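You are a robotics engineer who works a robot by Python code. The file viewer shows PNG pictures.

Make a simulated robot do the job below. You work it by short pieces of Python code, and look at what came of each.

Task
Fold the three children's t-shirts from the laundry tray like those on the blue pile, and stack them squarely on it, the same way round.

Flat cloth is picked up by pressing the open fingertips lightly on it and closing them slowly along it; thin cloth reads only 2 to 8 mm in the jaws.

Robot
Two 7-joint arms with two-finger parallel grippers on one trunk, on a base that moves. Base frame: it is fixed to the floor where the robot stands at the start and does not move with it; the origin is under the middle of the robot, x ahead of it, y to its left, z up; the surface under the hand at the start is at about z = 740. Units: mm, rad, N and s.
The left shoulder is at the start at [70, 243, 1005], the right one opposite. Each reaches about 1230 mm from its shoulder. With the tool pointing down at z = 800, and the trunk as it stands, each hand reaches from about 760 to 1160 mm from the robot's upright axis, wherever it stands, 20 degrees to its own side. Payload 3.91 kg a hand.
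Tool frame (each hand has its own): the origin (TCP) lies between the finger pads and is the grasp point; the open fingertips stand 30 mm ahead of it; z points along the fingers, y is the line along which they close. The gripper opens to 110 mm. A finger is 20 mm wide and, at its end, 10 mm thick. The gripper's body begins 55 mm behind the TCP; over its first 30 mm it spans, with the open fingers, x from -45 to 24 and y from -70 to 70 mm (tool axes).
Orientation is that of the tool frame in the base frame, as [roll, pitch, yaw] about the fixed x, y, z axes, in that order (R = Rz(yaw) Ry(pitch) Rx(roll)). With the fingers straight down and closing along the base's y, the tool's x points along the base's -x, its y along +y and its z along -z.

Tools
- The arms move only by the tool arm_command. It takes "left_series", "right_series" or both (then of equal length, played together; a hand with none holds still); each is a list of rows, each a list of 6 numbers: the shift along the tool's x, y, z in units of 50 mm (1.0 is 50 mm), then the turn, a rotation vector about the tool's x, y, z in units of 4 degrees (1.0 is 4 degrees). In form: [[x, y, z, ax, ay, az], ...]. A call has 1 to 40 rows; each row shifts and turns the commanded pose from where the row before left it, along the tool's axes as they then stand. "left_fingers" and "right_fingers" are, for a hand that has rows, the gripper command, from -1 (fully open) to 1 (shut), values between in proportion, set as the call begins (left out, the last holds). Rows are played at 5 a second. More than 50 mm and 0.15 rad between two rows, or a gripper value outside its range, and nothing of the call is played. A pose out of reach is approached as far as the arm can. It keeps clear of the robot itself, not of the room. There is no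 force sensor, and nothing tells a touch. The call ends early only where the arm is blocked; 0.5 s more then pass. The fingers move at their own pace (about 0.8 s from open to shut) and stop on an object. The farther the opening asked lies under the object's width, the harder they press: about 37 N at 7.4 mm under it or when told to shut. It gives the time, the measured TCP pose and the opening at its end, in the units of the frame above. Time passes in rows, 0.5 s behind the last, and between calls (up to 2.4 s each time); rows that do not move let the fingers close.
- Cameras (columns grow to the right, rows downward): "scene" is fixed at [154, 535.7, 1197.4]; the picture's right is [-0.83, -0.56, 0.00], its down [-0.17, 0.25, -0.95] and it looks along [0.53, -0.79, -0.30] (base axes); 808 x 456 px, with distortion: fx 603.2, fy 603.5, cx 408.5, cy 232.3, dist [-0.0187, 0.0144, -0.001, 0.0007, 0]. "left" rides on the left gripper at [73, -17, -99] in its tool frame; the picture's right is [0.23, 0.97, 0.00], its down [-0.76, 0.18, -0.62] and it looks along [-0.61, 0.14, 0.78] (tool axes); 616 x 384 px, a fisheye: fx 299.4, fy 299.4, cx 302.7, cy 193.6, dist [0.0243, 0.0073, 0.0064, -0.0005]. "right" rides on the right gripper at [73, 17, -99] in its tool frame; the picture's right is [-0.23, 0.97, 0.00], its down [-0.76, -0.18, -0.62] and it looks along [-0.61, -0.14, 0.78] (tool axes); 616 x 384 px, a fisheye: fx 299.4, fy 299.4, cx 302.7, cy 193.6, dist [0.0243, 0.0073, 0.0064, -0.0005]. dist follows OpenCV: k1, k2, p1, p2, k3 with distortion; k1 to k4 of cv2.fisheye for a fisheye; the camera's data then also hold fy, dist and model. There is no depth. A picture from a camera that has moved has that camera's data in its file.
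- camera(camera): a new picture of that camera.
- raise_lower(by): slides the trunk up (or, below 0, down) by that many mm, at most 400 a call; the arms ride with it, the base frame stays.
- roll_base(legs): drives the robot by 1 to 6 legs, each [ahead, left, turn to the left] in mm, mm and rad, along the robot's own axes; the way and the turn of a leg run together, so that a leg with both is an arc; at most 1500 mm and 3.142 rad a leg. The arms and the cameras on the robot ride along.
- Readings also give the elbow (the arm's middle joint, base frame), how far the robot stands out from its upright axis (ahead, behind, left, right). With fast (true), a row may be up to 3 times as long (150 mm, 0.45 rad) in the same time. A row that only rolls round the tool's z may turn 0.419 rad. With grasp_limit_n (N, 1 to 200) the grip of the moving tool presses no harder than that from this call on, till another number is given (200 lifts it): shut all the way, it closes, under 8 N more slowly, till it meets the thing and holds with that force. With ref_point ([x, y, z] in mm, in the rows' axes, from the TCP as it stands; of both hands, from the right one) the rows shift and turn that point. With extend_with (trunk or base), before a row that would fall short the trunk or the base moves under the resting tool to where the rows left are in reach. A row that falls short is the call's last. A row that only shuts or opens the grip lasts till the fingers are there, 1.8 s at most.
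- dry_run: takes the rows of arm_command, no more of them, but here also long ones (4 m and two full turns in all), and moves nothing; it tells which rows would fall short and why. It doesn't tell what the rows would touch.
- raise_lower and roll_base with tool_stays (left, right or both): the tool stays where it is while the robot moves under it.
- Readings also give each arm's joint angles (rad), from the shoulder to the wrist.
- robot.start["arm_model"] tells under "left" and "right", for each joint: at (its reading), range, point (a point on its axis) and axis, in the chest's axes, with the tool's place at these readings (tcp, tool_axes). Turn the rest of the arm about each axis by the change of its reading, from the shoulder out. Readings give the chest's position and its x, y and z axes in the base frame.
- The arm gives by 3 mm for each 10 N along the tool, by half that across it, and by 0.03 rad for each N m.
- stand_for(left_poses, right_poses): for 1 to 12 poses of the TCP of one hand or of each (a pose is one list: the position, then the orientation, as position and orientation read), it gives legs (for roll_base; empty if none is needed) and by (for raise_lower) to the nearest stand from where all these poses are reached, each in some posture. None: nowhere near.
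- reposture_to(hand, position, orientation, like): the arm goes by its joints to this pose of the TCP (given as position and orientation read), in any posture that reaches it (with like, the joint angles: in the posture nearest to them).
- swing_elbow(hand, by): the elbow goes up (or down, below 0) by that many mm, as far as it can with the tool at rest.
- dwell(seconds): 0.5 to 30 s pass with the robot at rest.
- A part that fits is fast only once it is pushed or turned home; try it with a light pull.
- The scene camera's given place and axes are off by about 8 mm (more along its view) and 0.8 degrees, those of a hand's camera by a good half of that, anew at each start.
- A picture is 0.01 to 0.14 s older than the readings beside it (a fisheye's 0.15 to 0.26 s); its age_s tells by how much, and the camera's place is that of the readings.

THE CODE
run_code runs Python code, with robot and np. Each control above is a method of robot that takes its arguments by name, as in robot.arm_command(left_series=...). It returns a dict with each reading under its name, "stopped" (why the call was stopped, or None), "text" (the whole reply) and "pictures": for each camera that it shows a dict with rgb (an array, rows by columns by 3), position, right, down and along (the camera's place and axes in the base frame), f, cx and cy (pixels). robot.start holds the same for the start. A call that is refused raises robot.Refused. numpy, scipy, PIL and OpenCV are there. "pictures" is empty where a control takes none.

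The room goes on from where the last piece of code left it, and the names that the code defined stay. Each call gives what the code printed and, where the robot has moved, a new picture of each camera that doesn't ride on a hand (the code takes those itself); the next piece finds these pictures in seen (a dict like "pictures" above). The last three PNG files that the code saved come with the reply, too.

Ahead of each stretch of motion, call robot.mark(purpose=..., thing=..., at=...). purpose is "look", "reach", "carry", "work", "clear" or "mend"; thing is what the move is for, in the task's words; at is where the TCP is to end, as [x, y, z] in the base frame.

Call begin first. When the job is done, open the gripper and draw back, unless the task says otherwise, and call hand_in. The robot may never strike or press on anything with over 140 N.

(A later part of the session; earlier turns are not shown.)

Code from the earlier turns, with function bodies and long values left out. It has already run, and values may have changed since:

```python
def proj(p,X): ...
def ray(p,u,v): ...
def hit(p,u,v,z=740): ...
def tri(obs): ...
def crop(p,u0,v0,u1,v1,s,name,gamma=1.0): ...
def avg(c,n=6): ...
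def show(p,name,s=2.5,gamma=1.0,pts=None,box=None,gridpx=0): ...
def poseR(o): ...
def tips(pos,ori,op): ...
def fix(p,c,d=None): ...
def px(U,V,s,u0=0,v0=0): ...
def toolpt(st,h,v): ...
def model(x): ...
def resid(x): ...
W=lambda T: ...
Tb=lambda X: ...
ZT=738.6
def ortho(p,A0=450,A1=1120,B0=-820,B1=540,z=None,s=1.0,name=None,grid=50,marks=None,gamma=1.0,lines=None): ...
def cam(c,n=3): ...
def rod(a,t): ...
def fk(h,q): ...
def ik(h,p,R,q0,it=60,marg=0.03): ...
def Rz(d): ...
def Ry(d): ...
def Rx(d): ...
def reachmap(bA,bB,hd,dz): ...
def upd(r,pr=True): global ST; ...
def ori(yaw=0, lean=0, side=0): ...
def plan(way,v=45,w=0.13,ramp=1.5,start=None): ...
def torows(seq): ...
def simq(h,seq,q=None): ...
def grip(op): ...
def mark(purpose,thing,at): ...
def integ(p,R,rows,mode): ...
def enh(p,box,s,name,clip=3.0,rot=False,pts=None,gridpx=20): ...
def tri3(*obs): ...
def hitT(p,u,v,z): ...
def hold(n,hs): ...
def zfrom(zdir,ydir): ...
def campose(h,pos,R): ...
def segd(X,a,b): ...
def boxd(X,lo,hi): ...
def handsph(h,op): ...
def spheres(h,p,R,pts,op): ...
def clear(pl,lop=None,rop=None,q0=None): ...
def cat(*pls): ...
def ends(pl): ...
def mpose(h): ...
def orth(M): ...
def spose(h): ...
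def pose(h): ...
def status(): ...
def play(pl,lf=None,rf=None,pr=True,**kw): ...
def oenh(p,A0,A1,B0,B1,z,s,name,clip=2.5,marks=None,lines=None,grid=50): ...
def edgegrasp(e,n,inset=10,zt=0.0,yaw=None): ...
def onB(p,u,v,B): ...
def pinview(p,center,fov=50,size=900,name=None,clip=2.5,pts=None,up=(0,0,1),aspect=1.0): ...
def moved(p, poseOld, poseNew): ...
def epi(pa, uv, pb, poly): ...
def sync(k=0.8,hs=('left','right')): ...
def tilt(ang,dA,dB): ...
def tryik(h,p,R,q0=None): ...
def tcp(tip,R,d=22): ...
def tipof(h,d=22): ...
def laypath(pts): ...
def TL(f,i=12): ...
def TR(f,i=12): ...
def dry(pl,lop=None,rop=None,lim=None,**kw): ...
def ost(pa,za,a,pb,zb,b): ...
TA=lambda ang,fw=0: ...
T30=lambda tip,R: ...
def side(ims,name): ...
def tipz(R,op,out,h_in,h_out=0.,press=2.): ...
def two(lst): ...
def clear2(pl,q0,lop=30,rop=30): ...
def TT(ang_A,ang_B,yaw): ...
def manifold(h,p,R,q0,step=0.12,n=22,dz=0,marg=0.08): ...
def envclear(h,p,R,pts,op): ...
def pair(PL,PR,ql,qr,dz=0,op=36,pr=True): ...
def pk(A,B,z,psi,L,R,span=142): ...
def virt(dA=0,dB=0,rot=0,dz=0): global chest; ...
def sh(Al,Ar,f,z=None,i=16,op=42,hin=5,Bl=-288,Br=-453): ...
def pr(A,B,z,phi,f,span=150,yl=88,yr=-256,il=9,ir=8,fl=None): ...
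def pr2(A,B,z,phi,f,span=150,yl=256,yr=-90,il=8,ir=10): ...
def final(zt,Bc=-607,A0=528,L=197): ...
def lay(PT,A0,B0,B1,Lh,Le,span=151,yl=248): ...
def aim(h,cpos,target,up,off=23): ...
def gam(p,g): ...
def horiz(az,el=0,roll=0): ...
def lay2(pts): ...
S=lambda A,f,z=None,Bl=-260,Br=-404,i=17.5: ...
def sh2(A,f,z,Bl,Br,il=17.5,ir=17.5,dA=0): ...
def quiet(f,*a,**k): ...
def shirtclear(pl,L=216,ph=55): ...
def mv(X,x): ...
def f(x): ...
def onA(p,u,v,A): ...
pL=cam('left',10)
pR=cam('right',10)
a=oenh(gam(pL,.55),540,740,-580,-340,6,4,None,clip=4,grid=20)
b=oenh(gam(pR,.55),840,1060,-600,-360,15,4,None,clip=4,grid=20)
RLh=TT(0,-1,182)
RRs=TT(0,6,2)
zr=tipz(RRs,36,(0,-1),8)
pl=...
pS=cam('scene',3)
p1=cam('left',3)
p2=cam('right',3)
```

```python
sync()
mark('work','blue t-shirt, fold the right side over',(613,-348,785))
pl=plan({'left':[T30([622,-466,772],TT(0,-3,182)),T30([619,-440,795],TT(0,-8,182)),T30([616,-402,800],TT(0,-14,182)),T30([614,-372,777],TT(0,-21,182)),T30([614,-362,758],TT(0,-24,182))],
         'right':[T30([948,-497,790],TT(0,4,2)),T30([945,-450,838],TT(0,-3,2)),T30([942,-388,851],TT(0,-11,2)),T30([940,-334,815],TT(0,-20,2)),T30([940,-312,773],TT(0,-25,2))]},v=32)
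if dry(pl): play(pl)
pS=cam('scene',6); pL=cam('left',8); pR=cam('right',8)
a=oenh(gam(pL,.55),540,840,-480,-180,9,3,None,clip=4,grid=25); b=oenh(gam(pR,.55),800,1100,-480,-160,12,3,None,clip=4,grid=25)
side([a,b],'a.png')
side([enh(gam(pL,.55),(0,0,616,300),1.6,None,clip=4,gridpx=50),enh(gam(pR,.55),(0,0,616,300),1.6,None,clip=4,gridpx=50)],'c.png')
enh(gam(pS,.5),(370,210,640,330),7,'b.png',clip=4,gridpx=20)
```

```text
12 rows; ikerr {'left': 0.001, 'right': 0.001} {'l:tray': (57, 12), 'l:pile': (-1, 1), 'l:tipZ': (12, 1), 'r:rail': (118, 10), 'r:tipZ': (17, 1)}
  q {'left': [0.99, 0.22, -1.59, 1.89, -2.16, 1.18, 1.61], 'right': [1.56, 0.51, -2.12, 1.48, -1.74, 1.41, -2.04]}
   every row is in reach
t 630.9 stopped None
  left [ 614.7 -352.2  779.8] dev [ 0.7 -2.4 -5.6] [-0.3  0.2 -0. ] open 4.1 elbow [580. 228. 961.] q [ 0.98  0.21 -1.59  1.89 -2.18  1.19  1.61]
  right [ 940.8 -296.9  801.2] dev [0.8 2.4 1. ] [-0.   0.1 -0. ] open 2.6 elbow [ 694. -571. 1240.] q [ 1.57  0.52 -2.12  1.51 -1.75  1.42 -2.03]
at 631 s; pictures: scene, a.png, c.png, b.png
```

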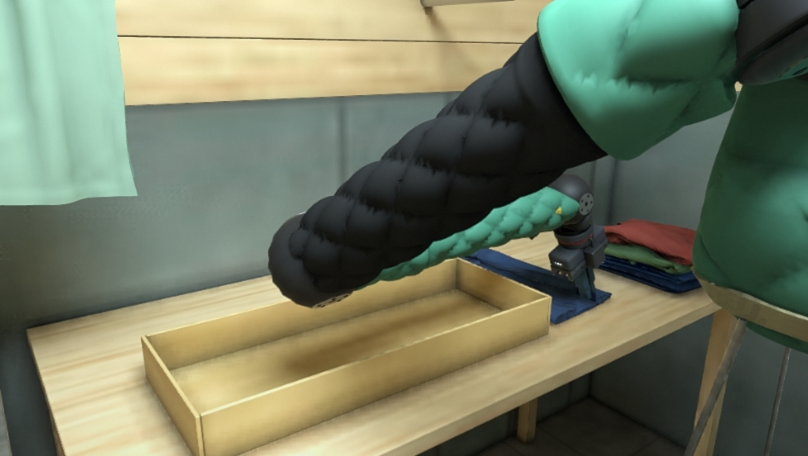

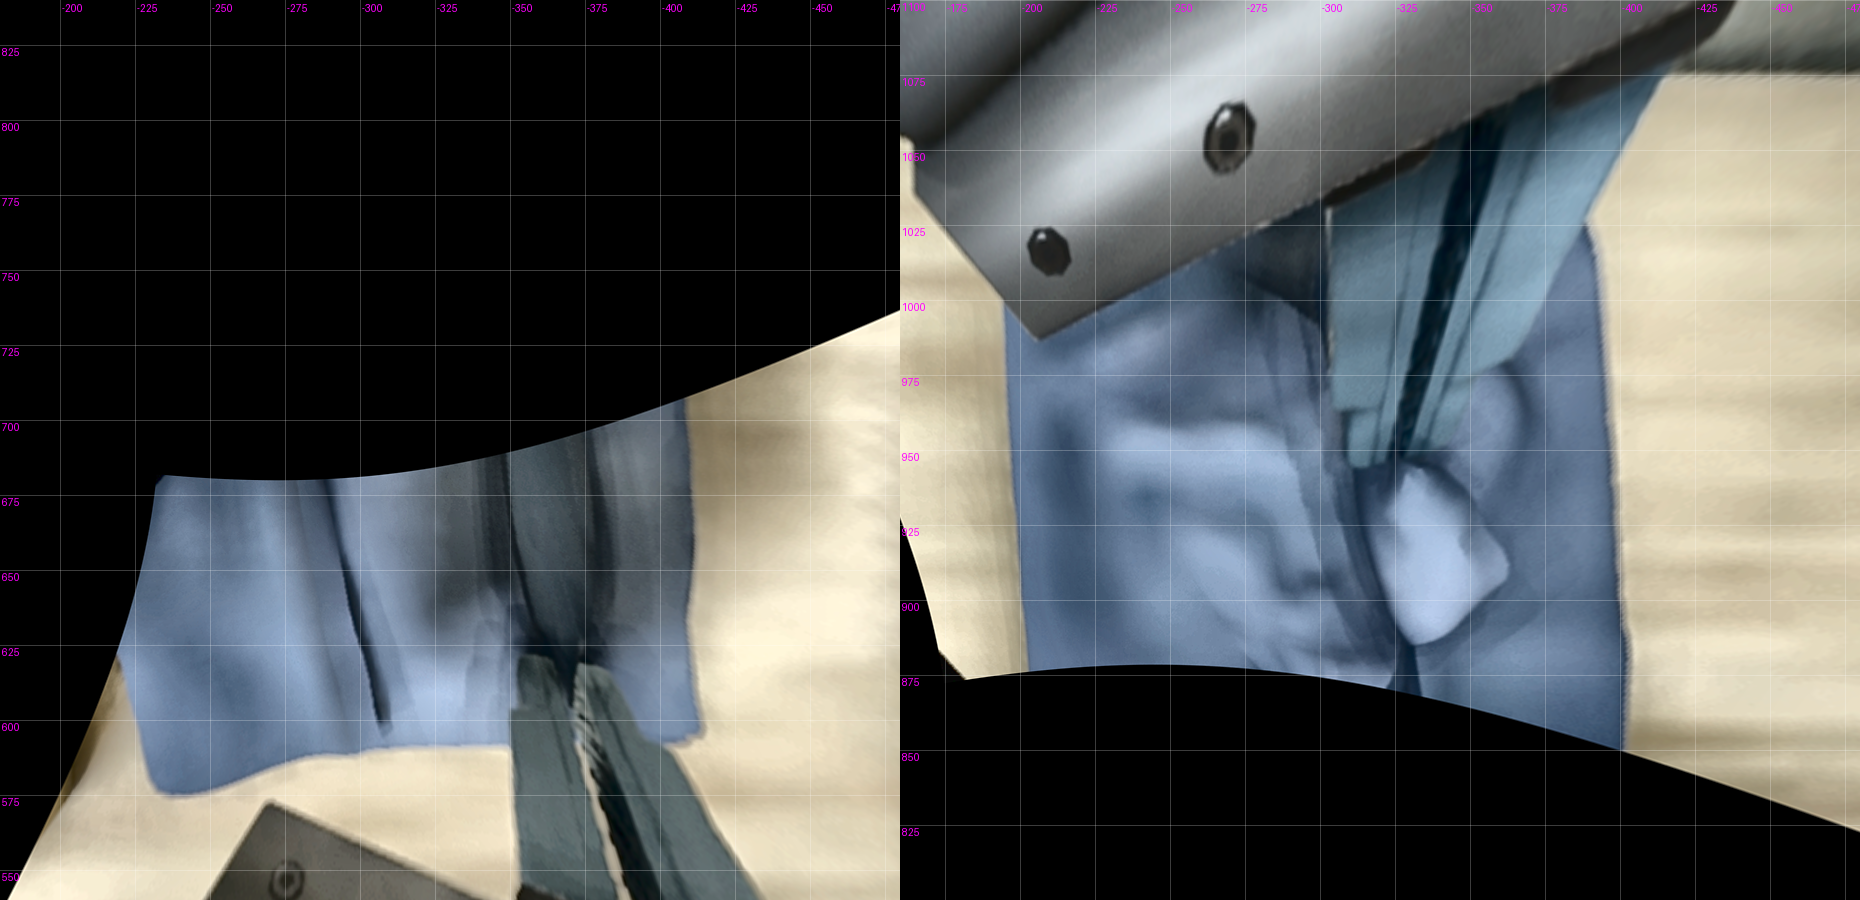

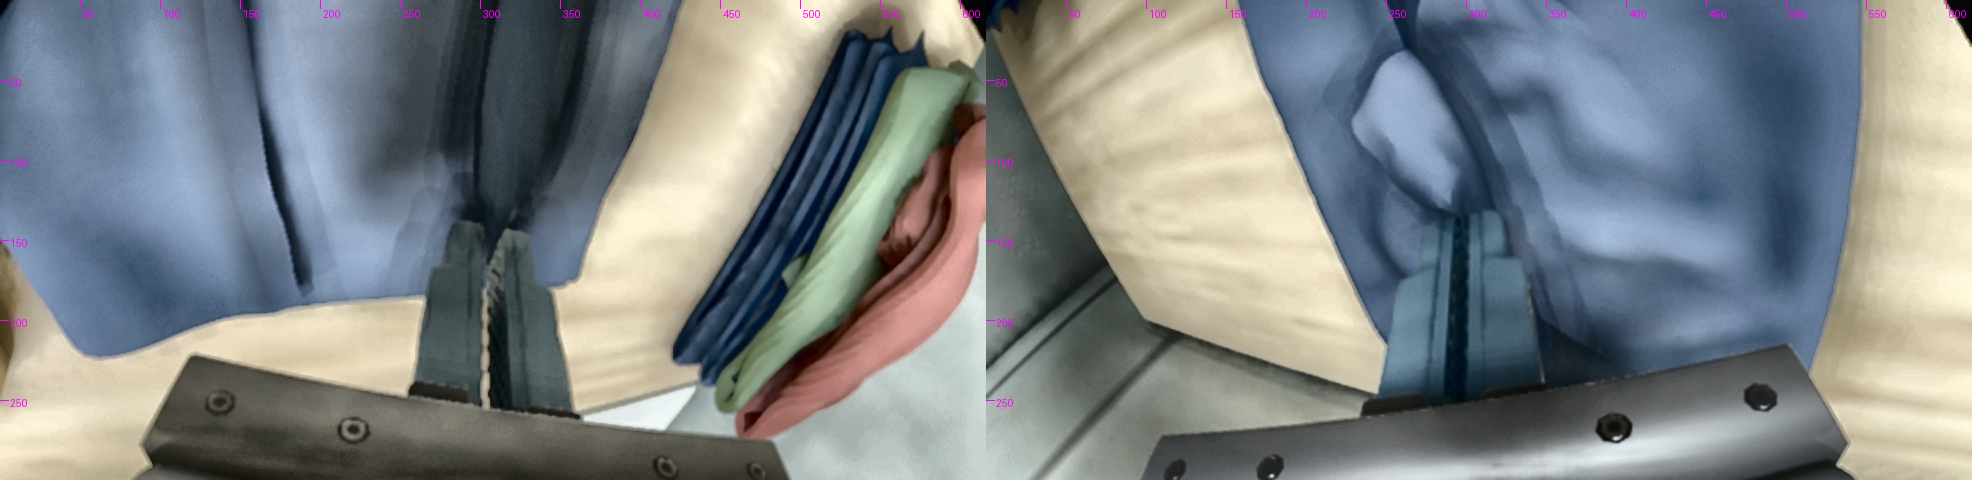

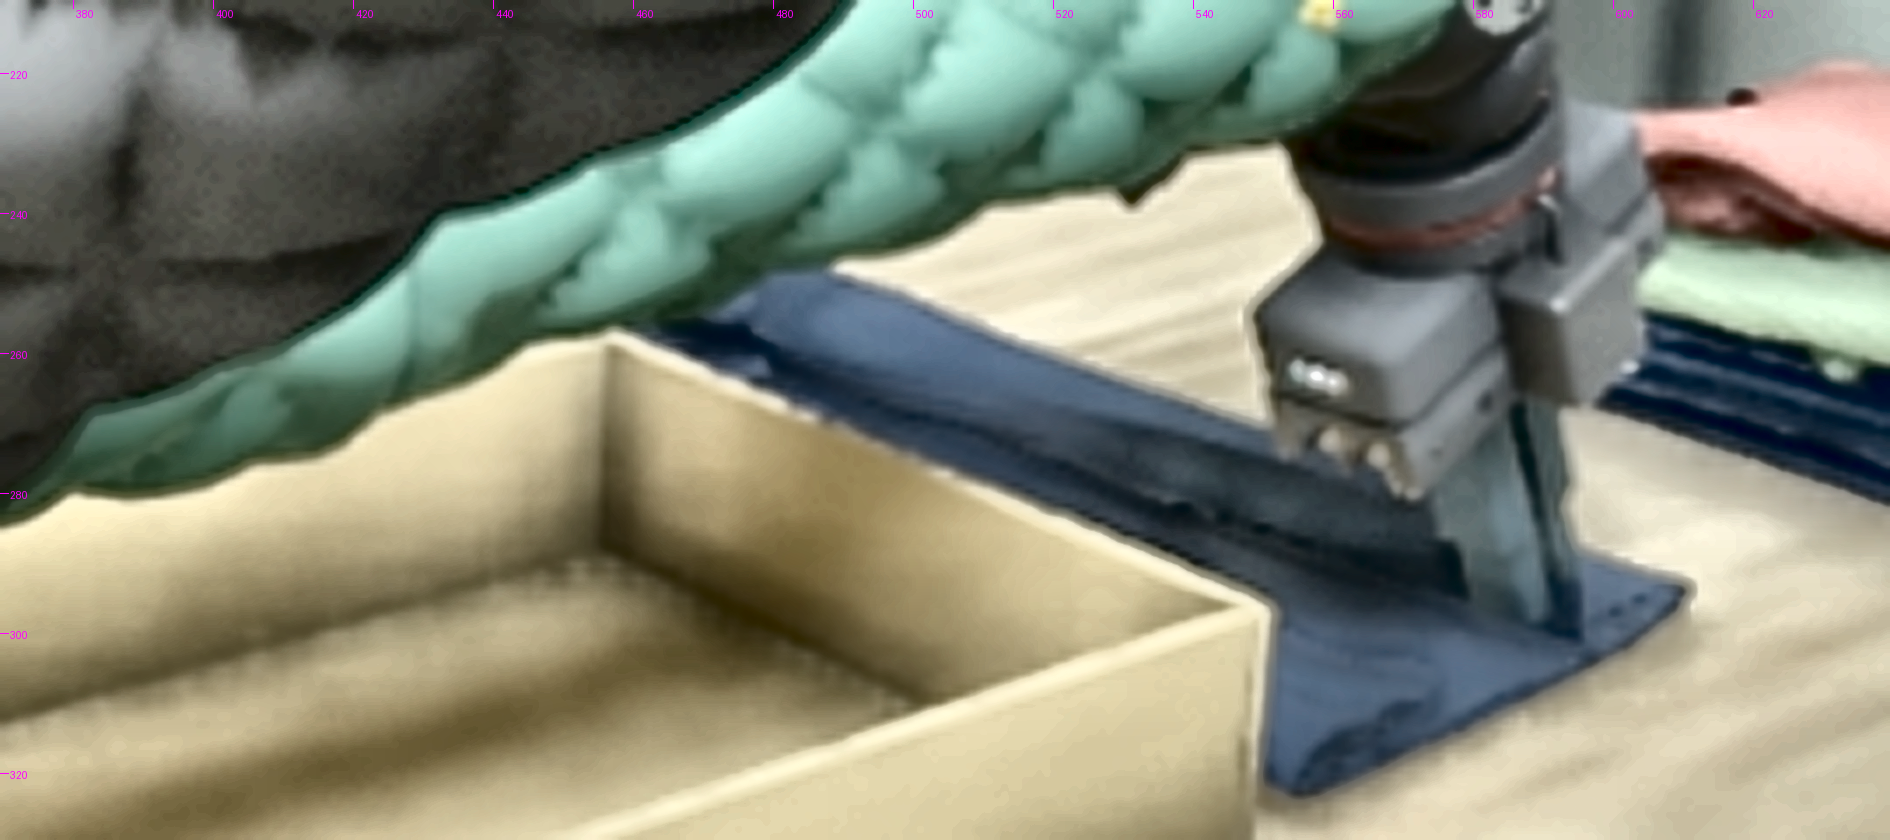

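```python
sync()
mark('work','blue t-shirt, fold the right side over',(614,-346,783))
pl=plan({'left':[T30([614,-358,756],TT(0,-24,182))],'right':[T30([939,-305,768],TT(0,-25,2))]},v=12)
play(pl,pr=False)
mark('clear','blue t-shirt, right flap',(930,-300,850))
play(hold(2,['left','right']),lf=24,rf=26,pr=False)
pl=plan({'left':[T30([614,-345,778],TT(0,-22,182)),T30([640,-335,830],TT(0,-12,180))],
         'right':[T30([938,-293,792],TT(0,-23,2)),T30([930,-315,838],TT(0,-10,2))]},v=32)
if dry(pl,24,26): play(pl)
pS=cam('scene',6); pL=cam('left',8); pR=cam('right',8)
a=oenh(gam(pL,.55),520,820,-480,-180,12,3,None,clip=4,grid=25); b=oenh(gam(pR,.55),800,1100,-480,-160,16,3,None,clip=4,grid=25)
side([a,b],'a.png')
side([enh(gam(pL,.55),(0,0,616,300),1.6,None,clip=4,gridpx=50),enh(gam(pR,.55),(0,0,616,300),1.6,None,clip=4,gridpx=50)],'c.png')
enh(gam(pS,.5),(370,210,640,330),7,'b.png',clip=4,gridpx=20)
```

```text
5 rows; ikerr {'left': 0.001, 'right': 0.0} {'l:tray': (52, 1), 'l:tipZ': (18, 1), 'r:rail': (104, 3), 'r:tipZ': (31, 1)}
  q {'left': [1.13, 0.18, -1.57, 1.9, -2.02, 1.43, 1.61], 'right': [1.6, 0.68, -2.01, 1.62, -1.66, 1.3, -2.12]}
   every row is in reach
t 634.6 stopped None
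  left [ 642.3 -327.7  858. ] dev [ 2.3  1.1 -1.3] [ 0.  -0.2  0. ] open 24.2 elbow [ 624.  211. 1030.] q [ 1.12  0.18 -1.56  1.91 -2.03  1.44  1.62]
  right [ 929.3 -312.9  868.7] dev [-0.7 -3.1  1.2] [ 0.  -0.3  0. ] open 25.6 elbow [ 655. -653. 1264.] q [ 1.61  0.7  -2.    1.65 -1.68  1.31 -2.1 ]
at 635 s; pictures: scene, a.png, c.png, b.png
```

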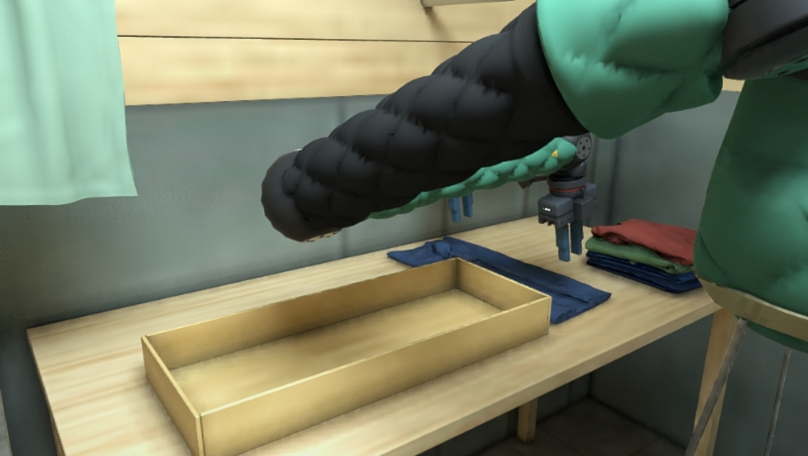

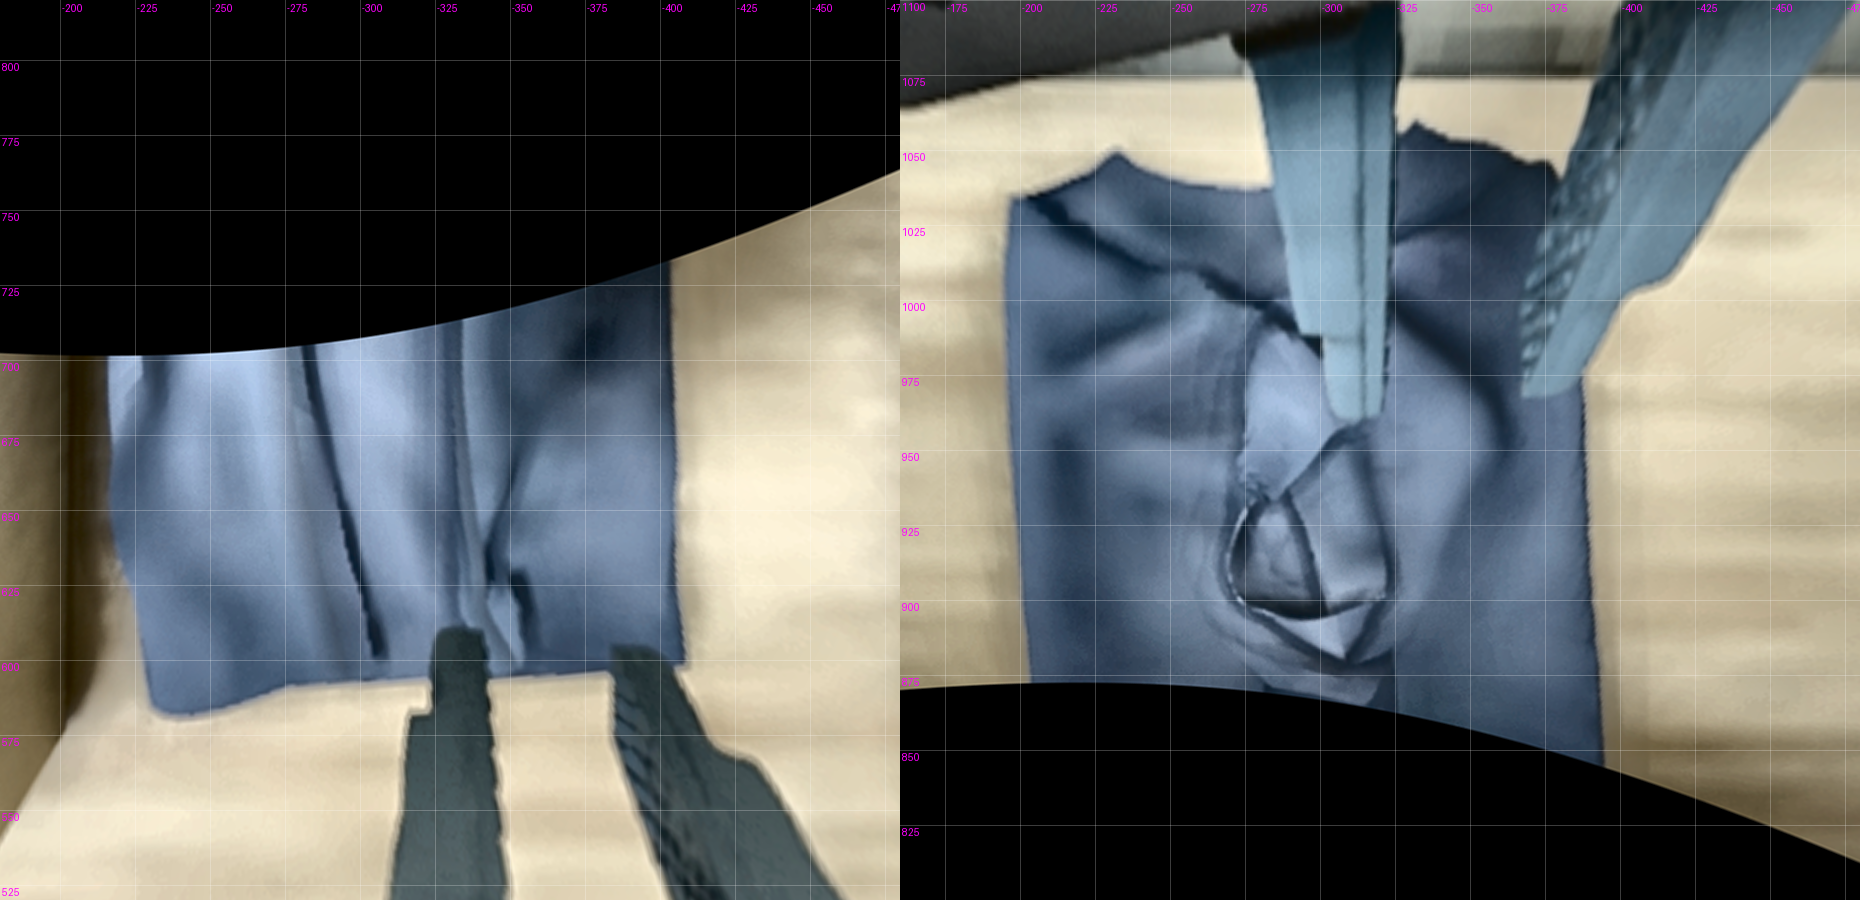

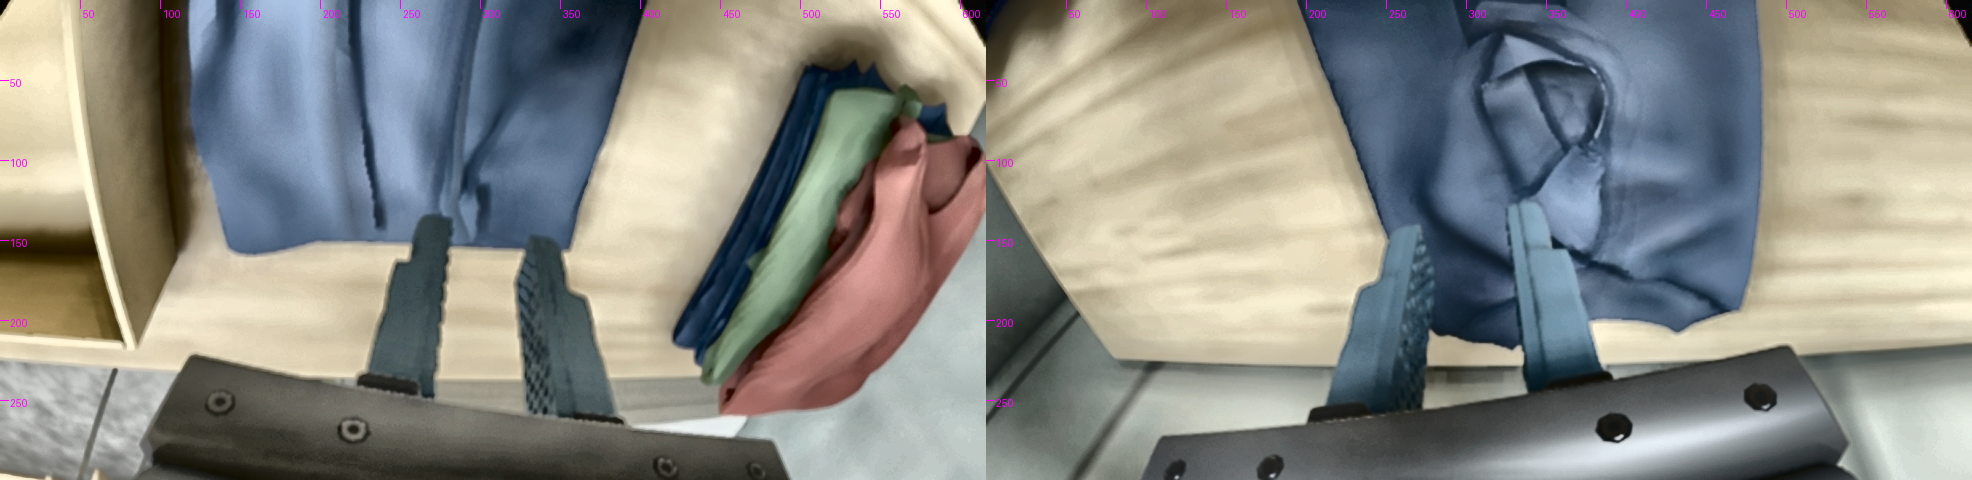

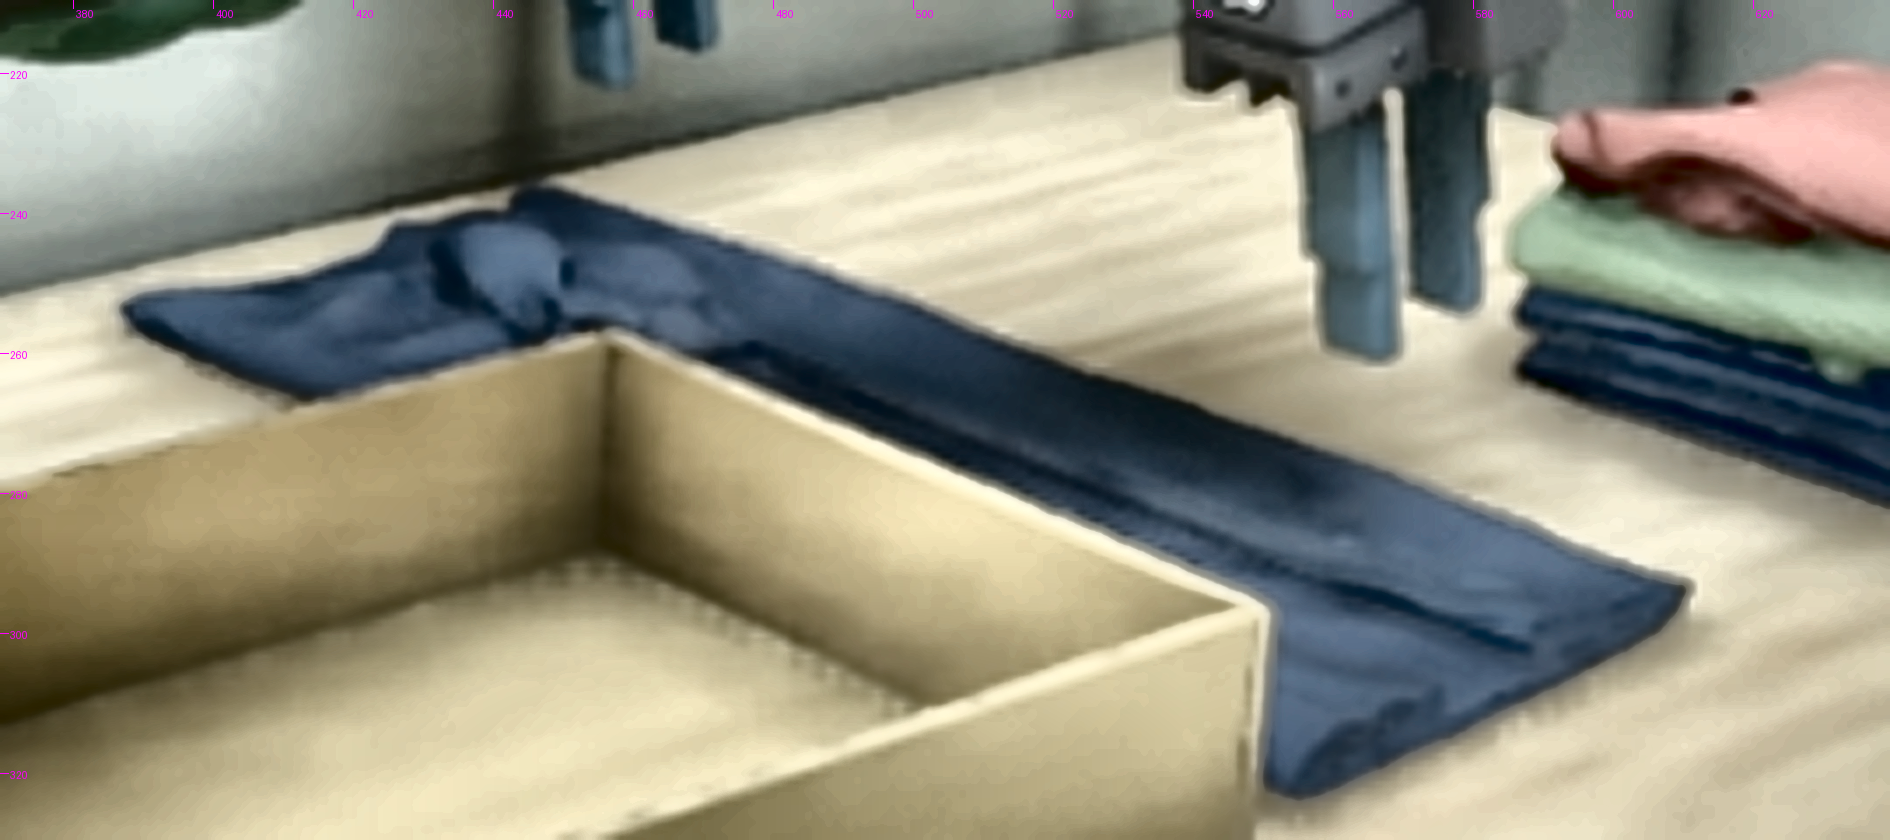

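```python
pR6=pR
enh(gam(pR,.5),(280,0,490,220),4.6,'c.png',clip=5,gridpx=20)
enh(gam(pS,.45),(380,228,480,272),18,'b.png',clip=5,gridpx=5)
```

```text
at 635 s; pictures: c.png, b.png
```

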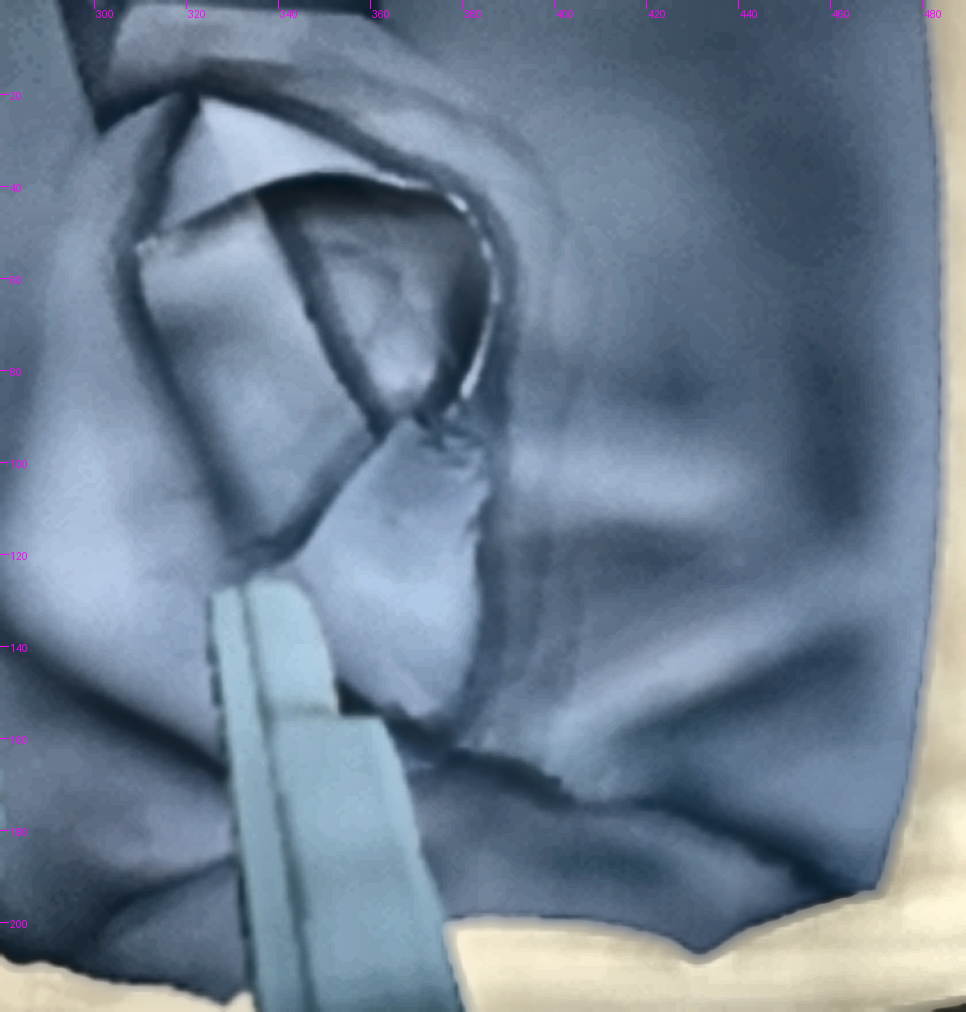

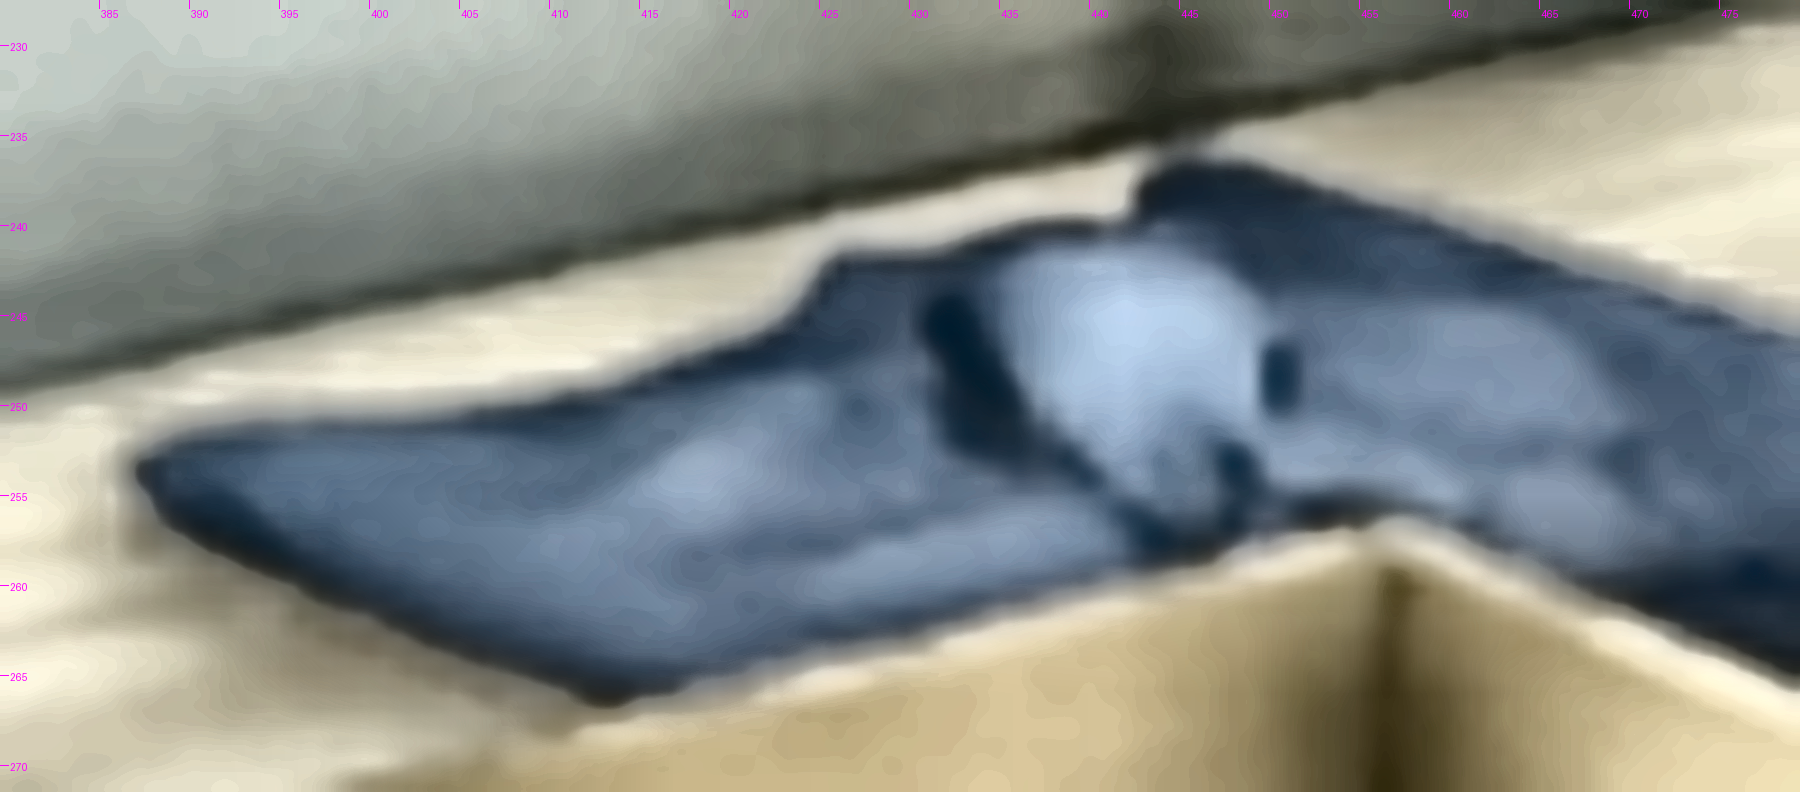

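```python
sync()
print(tri3((pR6,385,105),(pS,440,250)), tri3((pR6,375,155),(pS,432,245)))
mark('work','blue t-shirt, brush the right cuff flat',(936,-240,790))
pl=plan({'left':[T30([690,-270,870],TT(0,-10,158)),T30([740,-190,890],TT(2,-12,132)),T30([765,-150,895],TT(4,-13,122))],
         'right':[T30([934,-350,825],TT(0,-2,-45)),T30([937,-362,795],TT(0,5,-80)),T30([938,-345,ZT+28],TT(0,6,-86))]},v=40,w=.15)
pl2=plan({'left':[T30([775,-135,897],TT(4,-13,118)),T30([790,-115,899],TT(5,-14,113)),T30([805,-100,900],TT(6,-14,108))],
          'right':[T30([938,-310,ZT+23],TT(0,6,-86)),T30([937,-270,ZT+20],TT(0,6,-86)),T30([936,-232,ZT+18],TT(0,6,-86))]},v=24,start=ends(pl))
pl3=plan({'left':[T30([850,-105,898],TT(8,-15,102)),T30([900,-130,885],TT(10,-16,97))],
          'right':[T30([945,-240,800],TT(2,8,-86)),T30([975,-330,830],TT(9,14,-86))]},v=40,start=ends(pl2))
pl=cat(pl,pl2,pl3)
if dry(pl,42,30): play(pl,lf=42,rf=30)
pS=cam('scene',6); pL=cam('left',8); pR=cam('right',8)
a=oenh(gam(pL,.55),800,1100,-460,-150,14,3,None,clip=4,grid=25); b=oenh(gam(pR,.55),800,1100,-460,-150,14,3,None,clip=4,grid=25)
side([a,b],'a.png')
enh(gam(pS,.5),(370,210,640,330),7,'b.png',clip=4,gridpx=20)
```

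```text
(array([ 941.7, -271.6,  769.2]), array([2.9, 2.9])) (array([ 982.9, -281.6,  767.7]), array([2.5, 2.5]))
26 rows; ikerr {'left': 0.001, 'right': 0.001} {'l:rail': (110, 22), 'l:towel': (51, 24), 'r:tipZ': (17, 20)}
  q {'left': [1.33, 0.47, -1.57, 1.67, -1.83, 1.16, -0.32], 'right': [1.47, 0.84, -1.84, 1.6, -1.61, 0.94, -0.79]}
   every row is in reach
t 640.3 stopped None
  left [ 893.2 -122.5  913.7] dev [-1.7 -0.7  0.3] [ 0.1  0.2 -0.2] open 42.0 elbow [ 607.  365. 1140.] q [ 1.34  0.47 -1.55  1.7  -1.84  1.18 -0.31]
  right [ 970.7 -337.4  859.3] dev [ 0.4 -0.2  0.6] [-0.1  0.2 -0.3] open 29.7 elbow [ 605. -723. 1214.] q [ 1.48  0.86 -1.83  1.63 -1.62  0.96 -0.77]
at 640 s; pictures: scene, a.png, b.png
```

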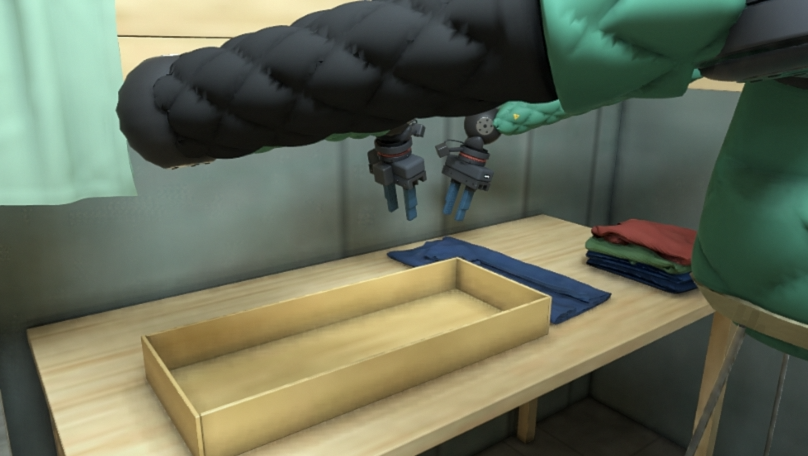

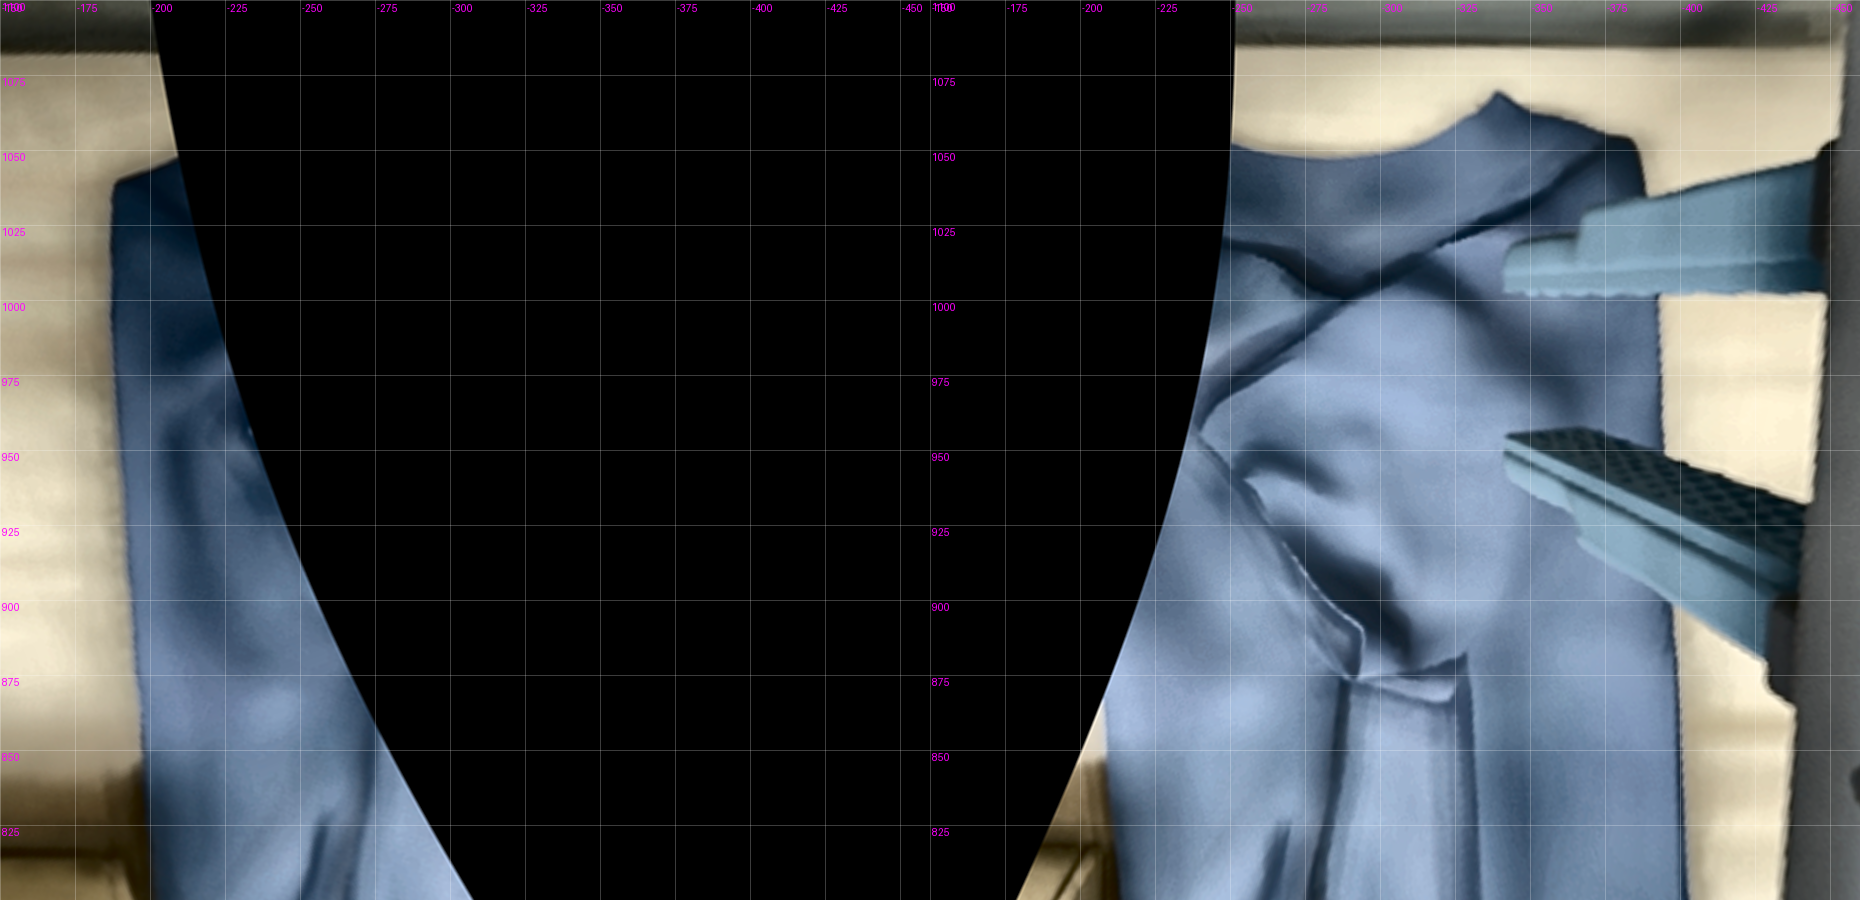

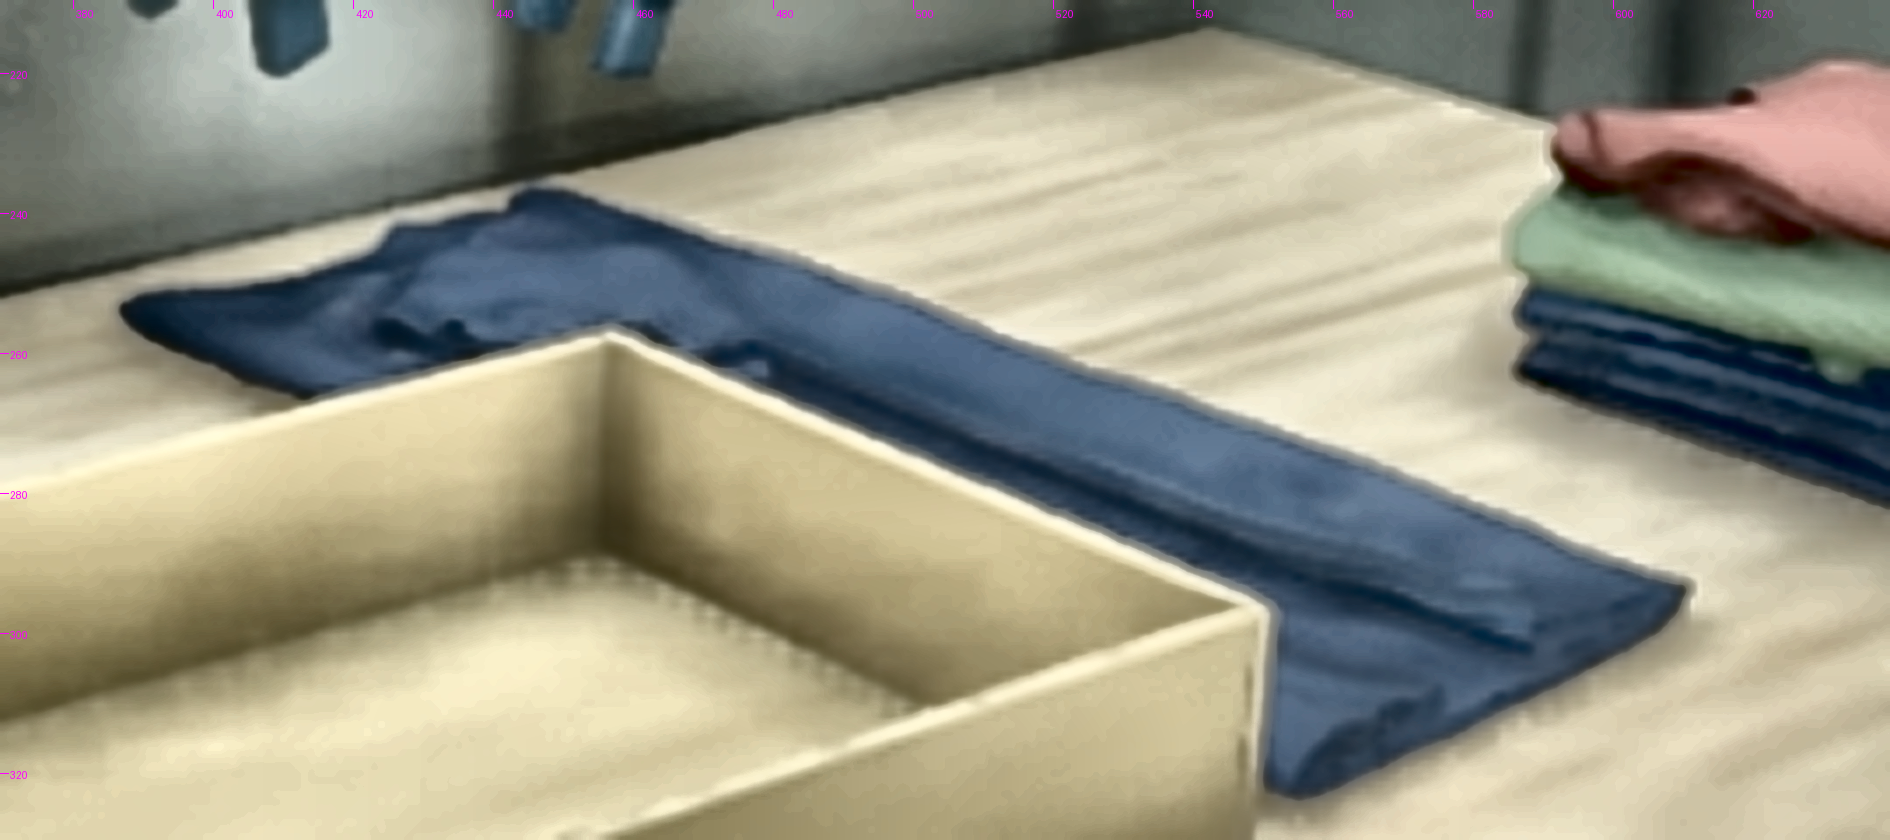

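```python
sync()
S=lambda A,f,z=None,Bl=-212,Br=-363,i=17: sh(A,A+11,f,z,i=i,Bl=Bl,Br=Br)
pa=plan(two([(T30([985,-180,845],TL(14,17)@ori(92)),T30([1010,-362,822],TR(14,17)@ori(-89))),S(1023,16,790)]),v=[40,30])
pb1=plan(two([S(1027,17,768),S(1027,17)]),v=[20,14],start=ends(pa))
pb2=plan(two([S(1013,8),S(998,-3)]),v=13,start=ends(pb1))
ok=dry(cat(pa,pb1,pb2),42,42,lim={'arms':10})
if ok:
    mark('reach','blue t-shirt, shoulder corners',S(998,-3)[0][0])
    play(pa,lf=42,rf=42)
    pL=cam('left',6); pR=cam('right',6)
    a=oenh(gam(pL,.55),940,1100,-320,-140,7,5,None,clip=4,grid=20); b=oenh(gam(pR,.55),940,1100,-440,-260,7,5,None,clip=4,grid=20)
    side([a,b],'a.png')
```

```text
16 rows; ikerr {'left': 0.001, 'right': 0.001} {'l:towel': (50, 2), 'l:back': (21, 16), 'l:tipZ': (1, 16), 'r:back': (10, 16), 'r:tipZ': (1, 16), 'arms': (24, 16)}
  q {'left': [1.21, 0.12, -1.54, 1.0, -1.62, 1.2, -0.83], 'right': [1.34, 0.74, -1.79, 1.27, -1.32, 1.05, -1.06]}
   every row is in reach
   TOO CLOSE {'r:back': 10}
at 640 s; pictures: scene
```

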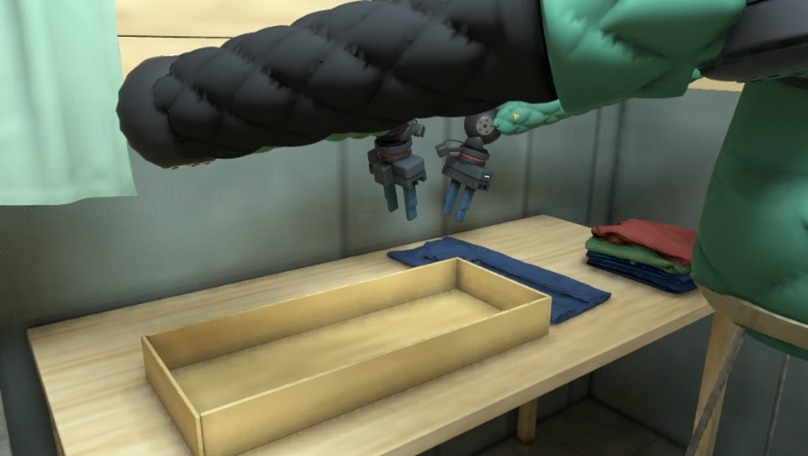

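```python
pb2=plan(two([S(1011,8),S(993,-3)]),v=13,start=ends(pb1))
ok=dry(cat(pa,pb1,pb2),42,42,lim={'arms':10})
if ok:
    mark('reach','blue t-shirt, shoulder corners',S(993,-3)[0][0])
    play(pa,lf=42,rf=42)
    pL=cam('left',6); pR=cam('right',6)
    a=oenh(gam(pL,.55),940,1100,-320,-140,7,5,None,clip=4,grid=20); b=oenh(gam(pR,.55),940,1100,-440,-260,7,5,None,clip=4,grid=20)
    side([a,b],'a.png')
```

```text
16 rows; ikerr {'left': 0.001, 'right': 0.001} {'l:towel': (50, 2), 'l:back': (26, 16), 'l:tipZ': (1, 16), 'r:back': (15, 16), 'r:tipZ': (1, 16), 'arms': (24, 16)}
  q {'left': [1.21, 0.13, -1.54, 1.02, -1.62, 1.2, -0.82], 'right': [1.34, 0.75, -1.79, 1.29, -1.33, 1.04, -1.05]}
   every row is in reach
t 642.2 stopped None
  left [1013.7 -204.5  817.7] dev [-1.2 -1.1  0.2] [ 0.2 -0.1  0.1] open 42.0 elbow [ 646.  239. 1092.] q [ 1.27  0.22 -1.59  1.26 -1.92  1.   -0.56]
  right [1029.1 -369.3  816.5] dev [ 3.3  2.4 -1. ] [0.1 0.  0. ] open 41.7 elbow [ 603. -715. 1188.] q [ 1.42  0.84 -1.83  1.48 -1.63  0.78 -0.82]
at 642 s; pictures: scene, a.png
```

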